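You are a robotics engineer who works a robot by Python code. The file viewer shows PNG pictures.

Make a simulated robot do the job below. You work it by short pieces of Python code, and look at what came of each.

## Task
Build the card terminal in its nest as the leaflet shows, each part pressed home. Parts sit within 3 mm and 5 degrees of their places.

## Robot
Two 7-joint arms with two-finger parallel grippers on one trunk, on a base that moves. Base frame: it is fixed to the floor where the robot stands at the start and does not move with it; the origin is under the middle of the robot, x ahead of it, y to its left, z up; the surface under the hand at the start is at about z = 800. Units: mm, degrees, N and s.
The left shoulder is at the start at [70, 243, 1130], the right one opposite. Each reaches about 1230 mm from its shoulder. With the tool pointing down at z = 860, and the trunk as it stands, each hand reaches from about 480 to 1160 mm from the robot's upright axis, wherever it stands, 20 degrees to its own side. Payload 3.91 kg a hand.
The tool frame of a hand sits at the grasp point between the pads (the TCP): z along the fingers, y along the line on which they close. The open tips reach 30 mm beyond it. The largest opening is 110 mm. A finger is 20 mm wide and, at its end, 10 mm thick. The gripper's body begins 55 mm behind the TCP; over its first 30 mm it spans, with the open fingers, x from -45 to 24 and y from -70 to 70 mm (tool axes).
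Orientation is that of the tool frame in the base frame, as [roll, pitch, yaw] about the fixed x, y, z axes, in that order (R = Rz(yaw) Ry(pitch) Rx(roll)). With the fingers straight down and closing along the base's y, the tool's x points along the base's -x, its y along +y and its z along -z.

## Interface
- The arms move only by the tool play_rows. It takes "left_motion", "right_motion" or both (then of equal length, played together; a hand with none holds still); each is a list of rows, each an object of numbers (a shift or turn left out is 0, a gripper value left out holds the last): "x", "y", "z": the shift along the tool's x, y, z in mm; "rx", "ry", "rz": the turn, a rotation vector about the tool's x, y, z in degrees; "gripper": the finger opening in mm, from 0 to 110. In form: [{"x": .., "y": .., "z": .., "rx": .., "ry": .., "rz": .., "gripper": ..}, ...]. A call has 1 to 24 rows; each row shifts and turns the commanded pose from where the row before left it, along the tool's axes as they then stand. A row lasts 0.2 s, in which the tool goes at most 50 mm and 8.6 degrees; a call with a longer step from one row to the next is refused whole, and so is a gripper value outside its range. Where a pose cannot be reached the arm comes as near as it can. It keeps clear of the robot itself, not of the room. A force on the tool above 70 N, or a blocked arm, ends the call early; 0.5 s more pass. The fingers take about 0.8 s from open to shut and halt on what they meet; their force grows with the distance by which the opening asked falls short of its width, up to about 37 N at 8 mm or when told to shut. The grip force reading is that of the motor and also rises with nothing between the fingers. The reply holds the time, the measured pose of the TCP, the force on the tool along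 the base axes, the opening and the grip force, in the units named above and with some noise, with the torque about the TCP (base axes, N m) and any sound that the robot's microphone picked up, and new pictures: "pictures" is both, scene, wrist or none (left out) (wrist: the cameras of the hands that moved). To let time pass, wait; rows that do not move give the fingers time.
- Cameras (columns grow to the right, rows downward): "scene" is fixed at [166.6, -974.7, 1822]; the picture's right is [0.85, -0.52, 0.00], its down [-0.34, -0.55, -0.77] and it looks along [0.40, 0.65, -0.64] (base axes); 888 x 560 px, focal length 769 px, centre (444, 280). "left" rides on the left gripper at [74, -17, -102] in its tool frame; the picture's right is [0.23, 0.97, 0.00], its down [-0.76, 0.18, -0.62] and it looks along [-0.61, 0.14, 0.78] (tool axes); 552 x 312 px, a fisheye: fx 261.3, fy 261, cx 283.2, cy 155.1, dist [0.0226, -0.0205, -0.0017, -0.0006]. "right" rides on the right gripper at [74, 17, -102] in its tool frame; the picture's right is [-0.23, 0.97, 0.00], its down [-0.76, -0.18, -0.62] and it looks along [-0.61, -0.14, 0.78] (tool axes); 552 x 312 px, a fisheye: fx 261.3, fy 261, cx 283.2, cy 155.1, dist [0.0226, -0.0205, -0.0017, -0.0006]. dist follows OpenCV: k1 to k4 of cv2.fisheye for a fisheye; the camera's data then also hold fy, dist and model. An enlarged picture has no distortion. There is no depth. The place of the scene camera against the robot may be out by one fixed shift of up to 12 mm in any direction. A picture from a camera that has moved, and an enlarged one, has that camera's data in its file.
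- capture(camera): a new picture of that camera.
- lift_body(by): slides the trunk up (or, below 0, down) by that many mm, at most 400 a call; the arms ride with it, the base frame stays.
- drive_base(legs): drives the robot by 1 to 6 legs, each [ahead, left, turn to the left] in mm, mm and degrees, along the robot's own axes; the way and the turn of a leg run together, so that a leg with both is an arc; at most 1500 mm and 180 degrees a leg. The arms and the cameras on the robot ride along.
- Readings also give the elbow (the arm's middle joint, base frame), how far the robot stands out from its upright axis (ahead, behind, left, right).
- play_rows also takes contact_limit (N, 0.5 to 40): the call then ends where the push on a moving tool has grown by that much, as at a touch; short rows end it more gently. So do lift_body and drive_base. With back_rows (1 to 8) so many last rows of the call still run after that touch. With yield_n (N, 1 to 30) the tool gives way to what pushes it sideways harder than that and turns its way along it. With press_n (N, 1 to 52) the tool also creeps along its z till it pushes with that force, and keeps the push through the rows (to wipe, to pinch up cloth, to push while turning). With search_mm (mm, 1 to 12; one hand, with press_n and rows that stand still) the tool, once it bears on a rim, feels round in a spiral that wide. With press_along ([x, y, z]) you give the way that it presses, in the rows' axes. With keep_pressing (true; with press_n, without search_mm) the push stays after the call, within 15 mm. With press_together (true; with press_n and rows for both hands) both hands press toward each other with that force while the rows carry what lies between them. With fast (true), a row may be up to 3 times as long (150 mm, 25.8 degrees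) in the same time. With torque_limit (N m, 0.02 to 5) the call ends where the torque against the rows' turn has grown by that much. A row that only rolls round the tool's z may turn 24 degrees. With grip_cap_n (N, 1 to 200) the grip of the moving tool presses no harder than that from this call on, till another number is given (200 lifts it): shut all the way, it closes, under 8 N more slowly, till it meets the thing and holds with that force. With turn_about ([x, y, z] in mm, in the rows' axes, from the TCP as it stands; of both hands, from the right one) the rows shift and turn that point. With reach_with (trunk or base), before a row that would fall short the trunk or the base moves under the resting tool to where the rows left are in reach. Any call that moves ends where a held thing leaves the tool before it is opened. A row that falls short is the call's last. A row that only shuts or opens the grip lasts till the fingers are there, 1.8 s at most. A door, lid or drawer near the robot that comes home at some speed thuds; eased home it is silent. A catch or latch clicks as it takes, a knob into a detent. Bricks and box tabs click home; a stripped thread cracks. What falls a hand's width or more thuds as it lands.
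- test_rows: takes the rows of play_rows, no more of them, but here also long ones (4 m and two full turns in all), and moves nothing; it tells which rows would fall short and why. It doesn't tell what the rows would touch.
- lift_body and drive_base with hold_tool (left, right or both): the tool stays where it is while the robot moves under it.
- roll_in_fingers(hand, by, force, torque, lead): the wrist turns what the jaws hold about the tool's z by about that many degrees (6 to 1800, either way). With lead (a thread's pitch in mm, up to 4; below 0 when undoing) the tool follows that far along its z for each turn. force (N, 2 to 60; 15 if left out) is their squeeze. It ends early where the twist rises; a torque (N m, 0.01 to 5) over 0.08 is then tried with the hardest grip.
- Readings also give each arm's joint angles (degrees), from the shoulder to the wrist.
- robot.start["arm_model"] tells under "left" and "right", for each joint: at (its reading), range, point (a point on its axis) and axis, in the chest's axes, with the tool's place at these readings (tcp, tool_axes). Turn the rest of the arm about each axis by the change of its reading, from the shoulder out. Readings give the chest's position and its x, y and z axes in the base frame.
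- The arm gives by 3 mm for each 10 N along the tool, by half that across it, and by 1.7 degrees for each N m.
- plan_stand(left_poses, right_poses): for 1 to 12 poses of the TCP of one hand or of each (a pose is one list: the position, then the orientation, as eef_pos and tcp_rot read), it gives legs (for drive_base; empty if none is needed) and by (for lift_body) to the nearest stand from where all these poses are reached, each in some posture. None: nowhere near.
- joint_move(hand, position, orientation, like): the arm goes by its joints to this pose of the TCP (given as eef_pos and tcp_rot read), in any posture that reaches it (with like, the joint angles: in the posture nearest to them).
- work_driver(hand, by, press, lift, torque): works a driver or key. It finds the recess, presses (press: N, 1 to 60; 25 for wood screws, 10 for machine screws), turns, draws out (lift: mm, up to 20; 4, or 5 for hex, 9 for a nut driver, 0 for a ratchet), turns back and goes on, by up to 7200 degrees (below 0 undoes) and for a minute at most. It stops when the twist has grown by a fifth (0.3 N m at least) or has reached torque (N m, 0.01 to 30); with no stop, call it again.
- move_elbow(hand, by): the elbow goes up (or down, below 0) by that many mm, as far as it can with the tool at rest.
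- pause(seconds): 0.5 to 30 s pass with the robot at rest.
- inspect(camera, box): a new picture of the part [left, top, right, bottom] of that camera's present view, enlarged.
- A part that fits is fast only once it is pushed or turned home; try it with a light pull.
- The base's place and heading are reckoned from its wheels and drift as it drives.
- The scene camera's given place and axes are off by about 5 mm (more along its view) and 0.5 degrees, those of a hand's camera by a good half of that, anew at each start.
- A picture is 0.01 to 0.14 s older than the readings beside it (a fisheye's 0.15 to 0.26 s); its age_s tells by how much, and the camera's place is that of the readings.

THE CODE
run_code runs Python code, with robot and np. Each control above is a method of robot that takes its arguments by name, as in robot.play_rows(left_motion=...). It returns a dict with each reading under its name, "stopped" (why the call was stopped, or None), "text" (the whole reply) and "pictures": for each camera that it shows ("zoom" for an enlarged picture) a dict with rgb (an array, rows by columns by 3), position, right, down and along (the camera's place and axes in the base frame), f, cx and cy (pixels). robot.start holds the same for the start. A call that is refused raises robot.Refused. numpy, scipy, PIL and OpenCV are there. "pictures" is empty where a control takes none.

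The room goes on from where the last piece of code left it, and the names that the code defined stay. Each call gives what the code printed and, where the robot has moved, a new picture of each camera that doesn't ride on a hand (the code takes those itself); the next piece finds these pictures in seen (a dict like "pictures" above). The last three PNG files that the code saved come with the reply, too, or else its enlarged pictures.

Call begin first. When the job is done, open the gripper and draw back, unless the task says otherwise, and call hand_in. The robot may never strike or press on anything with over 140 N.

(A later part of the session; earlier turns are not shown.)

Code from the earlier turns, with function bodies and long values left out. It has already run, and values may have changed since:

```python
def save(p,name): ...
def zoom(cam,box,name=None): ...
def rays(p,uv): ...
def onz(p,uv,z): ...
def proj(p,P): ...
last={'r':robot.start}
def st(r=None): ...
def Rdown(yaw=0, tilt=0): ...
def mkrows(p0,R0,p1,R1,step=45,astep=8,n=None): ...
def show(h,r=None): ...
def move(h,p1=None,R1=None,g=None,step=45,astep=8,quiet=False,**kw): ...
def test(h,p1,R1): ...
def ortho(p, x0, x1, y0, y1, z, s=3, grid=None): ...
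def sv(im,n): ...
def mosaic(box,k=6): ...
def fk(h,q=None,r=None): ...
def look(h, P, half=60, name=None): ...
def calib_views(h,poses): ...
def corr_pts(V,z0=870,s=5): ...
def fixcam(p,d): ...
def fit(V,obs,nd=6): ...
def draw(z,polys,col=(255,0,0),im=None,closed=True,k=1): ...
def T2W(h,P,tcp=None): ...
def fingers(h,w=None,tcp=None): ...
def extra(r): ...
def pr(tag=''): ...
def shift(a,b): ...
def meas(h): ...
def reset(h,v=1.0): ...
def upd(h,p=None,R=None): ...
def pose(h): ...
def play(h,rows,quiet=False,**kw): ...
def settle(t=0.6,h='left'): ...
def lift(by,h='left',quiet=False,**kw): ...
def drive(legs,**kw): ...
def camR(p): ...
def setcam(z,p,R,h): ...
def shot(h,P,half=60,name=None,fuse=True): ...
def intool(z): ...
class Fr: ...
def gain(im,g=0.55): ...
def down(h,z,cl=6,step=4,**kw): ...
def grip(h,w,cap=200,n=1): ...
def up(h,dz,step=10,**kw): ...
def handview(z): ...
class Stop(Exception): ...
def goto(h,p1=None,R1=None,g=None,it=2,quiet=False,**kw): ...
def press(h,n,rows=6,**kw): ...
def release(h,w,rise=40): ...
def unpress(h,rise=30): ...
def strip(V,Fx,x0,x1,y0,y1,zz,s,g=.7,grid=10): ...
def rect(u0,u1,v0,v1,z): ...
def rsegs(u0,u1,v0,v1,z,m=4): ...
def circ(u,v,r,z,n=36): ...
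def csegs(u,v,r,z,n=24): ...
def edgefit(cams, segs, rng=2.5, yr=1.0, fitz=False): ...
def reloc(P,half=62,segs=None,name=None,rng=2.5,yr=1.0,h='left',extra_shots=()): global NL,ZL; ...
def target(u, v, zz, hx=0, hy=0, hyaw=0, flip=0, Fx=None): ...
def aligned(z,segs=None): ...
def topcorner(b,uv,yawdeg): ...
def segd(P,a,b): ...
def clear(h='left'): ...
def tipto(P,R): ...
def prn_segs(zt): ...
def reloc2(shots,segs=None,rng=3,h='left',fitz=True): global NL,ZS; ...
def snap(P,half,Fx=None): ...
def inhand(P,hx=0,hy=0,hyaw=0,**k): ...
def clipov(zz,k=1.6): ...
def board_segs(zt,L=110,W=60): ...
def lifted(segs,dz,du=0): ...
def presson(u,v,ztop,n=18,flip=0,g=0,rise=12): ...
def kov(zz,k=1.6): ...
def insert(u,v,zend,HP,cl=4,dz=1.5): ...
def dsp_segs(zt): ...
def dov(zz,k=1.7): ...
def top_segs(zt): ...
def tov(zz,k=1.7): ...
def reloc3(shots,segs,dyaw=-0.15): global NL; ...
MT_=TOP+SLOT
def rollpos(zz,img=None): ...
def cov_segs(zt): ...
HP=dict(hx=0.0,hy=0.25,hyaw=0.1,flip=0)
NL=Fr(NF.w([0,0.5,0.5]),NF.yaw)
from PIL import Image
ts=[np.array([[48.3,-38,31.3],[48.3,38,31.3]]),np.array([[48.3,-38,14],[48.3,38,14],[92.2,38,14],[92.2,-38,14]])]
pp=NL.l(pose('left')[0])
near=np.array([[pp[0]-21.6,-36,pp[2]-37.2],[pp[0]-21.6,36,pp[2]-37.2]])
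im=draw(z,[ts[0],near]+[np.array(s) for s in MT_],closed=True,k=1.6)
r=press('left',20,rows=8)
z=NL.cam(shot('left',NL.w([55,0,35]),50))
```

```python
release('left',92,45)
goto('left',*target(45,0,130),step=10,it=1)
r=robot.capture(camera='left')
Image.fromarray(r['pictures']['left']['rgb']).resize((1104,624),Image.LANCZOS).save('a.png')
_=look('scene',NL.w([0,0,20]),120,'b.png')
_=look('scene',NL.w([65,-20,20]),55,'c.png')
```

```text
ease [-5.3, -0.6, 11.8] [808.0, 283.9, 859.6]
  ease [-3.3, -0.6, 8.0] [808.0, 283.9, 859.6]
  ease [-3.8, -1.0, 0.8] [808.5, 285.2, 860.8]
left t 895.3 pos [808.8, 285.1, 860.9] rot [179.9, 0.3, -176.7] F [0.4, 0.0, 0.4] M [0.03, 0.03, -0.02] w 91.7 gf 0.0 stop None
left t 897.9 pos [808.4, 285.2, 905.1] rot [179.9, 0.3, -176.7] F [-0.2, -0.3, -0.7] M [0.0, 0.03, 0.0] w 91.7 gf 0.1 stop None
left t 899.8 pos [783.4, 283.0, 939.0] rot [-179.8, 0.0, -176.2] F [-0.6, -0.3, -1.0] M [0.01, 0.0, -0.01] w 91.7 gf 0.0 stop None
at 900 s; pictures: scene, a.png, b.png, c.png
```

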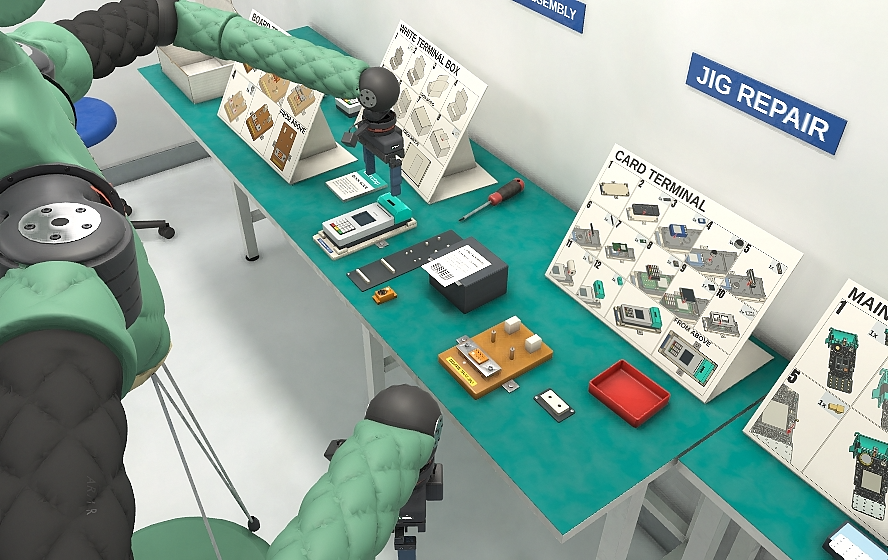

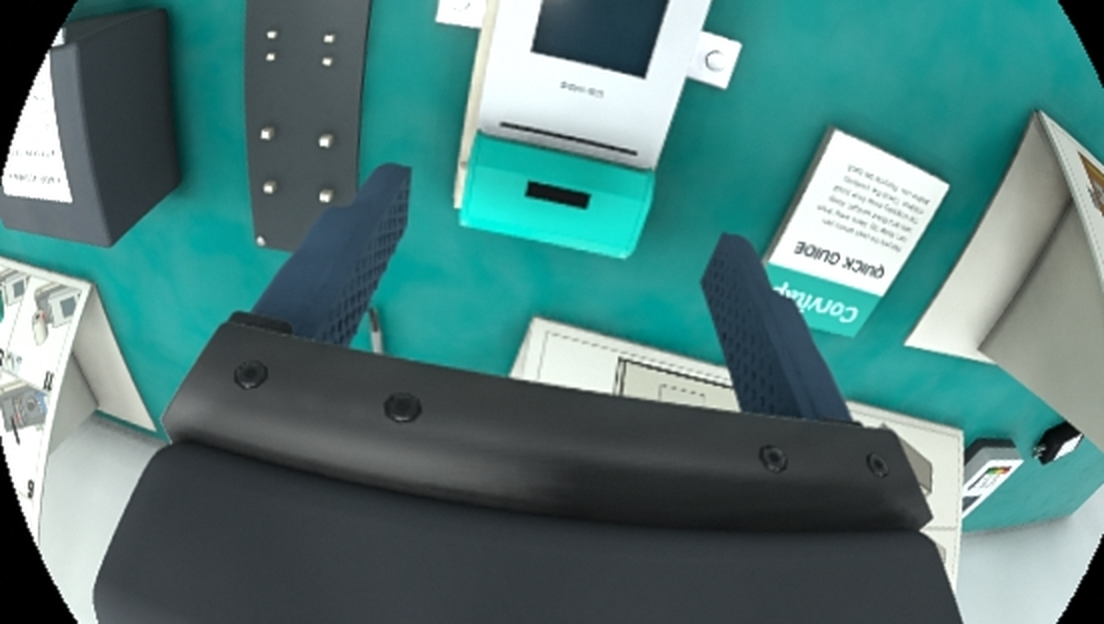

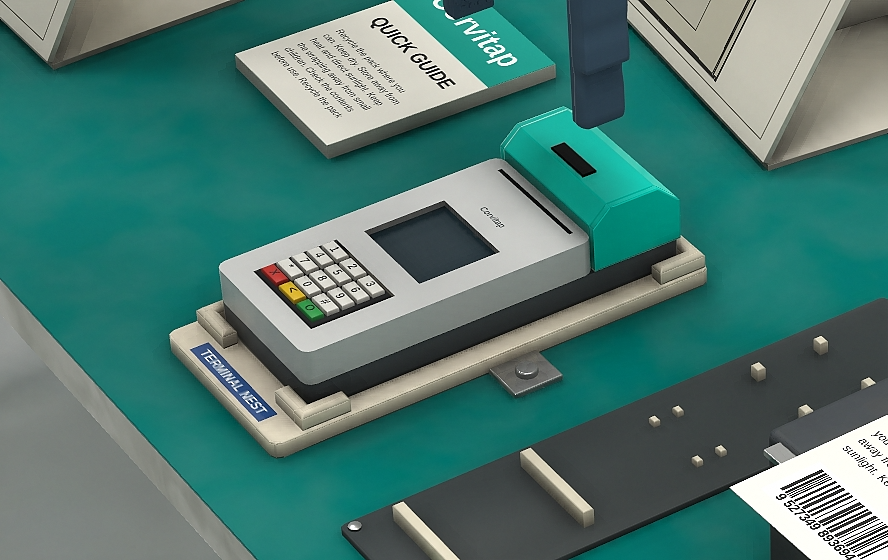

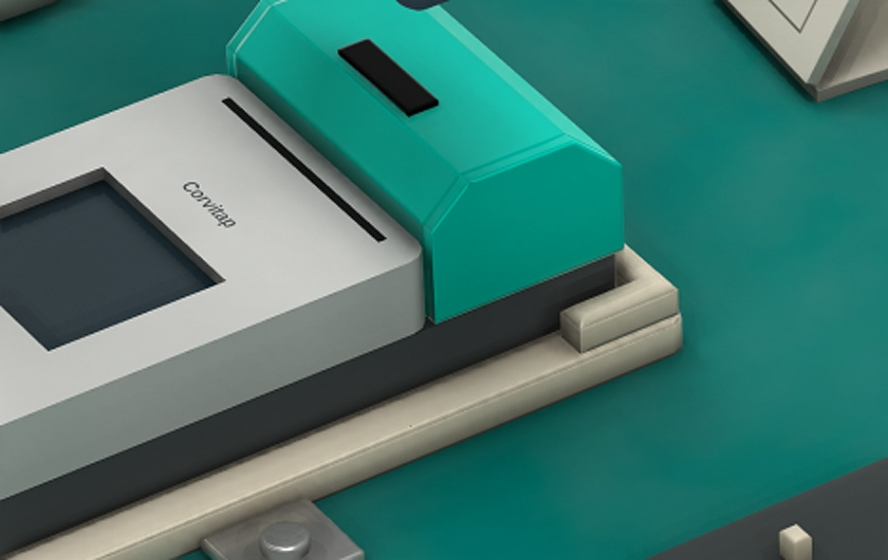

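```python
goto('left',[600,300,1050],Rdown(3.8),g=110,step=25,it=1)
robot.pause(seconds=2)
s=robot.capture(camera='scene')['pictures']['scene']['rgb']
s0=robot.start['pictures']['scene']['rgb']
Image.fromarray(np.vstack([s0,s]).astype('uint8')).save('a.png')
_=look('scene',NL.w([0,0,20]),120,'b.png')
z=robot.inspect(camera='scene',box=[535,135,815,410])
Image.fromarray(z['pictures']['zoom']['rgb']).save('c.png')
```

```text
left t 902.6 pos [601.2, 299.8, 1052.2] rot [179.9, -0.4, -176.3] F [-0.9, 0.3, 0.7] M [0.01, 0.0, 0.01] w 109.8 gf 0.1 stop None
at 905 s; pictures: scene, a.png, b.png, c.png
```

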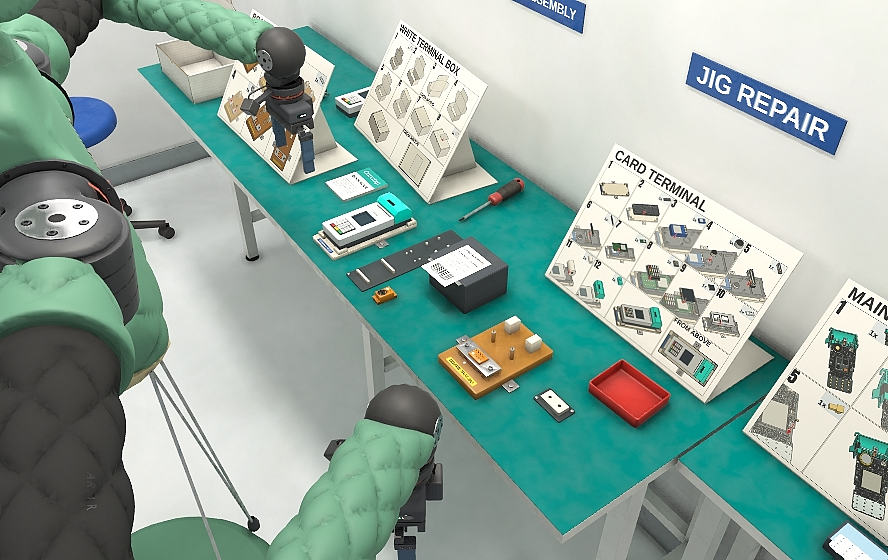

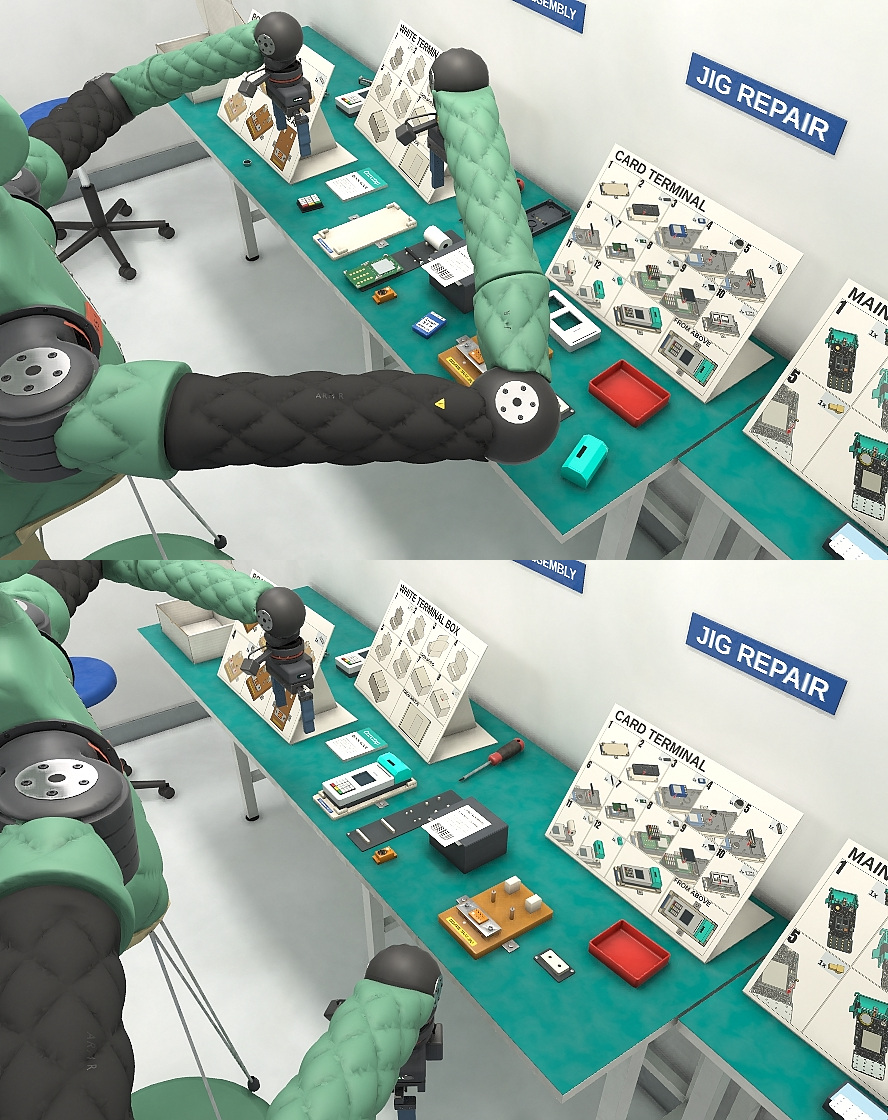

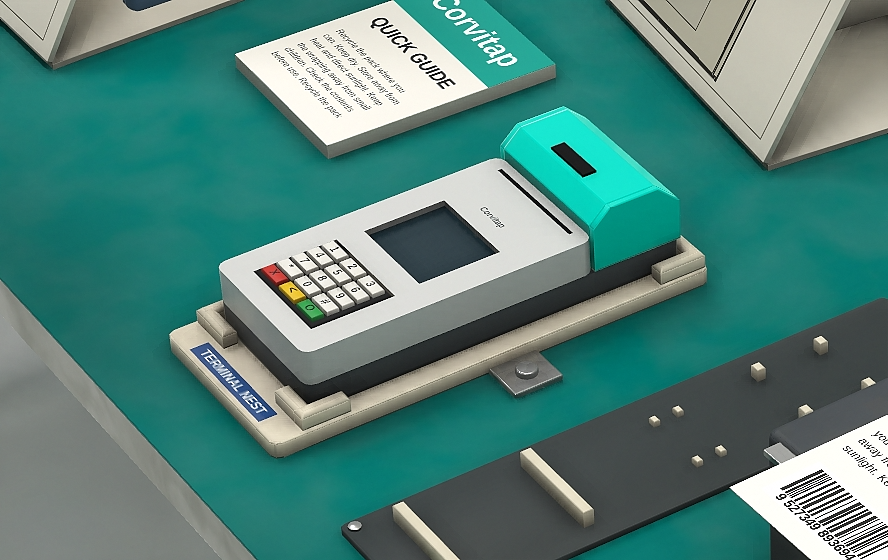

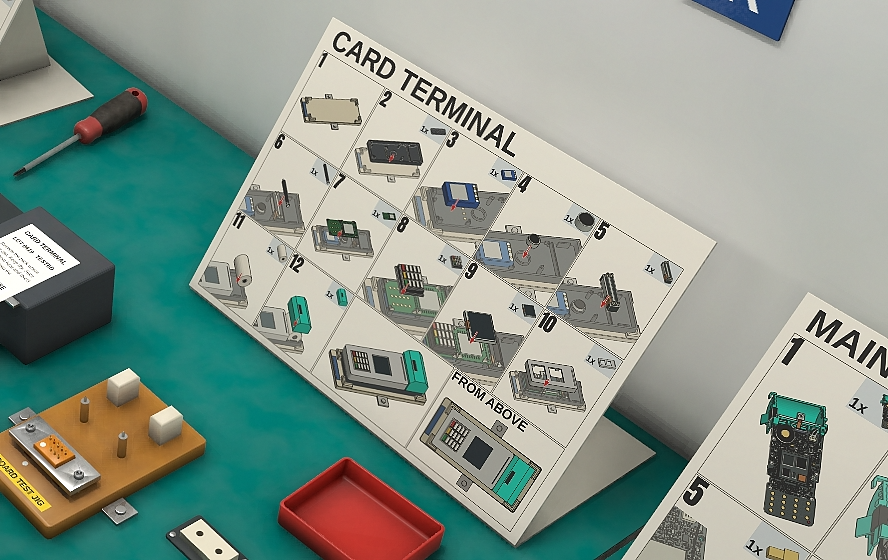

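Request:
hand_in()

```text
Handed in.
```

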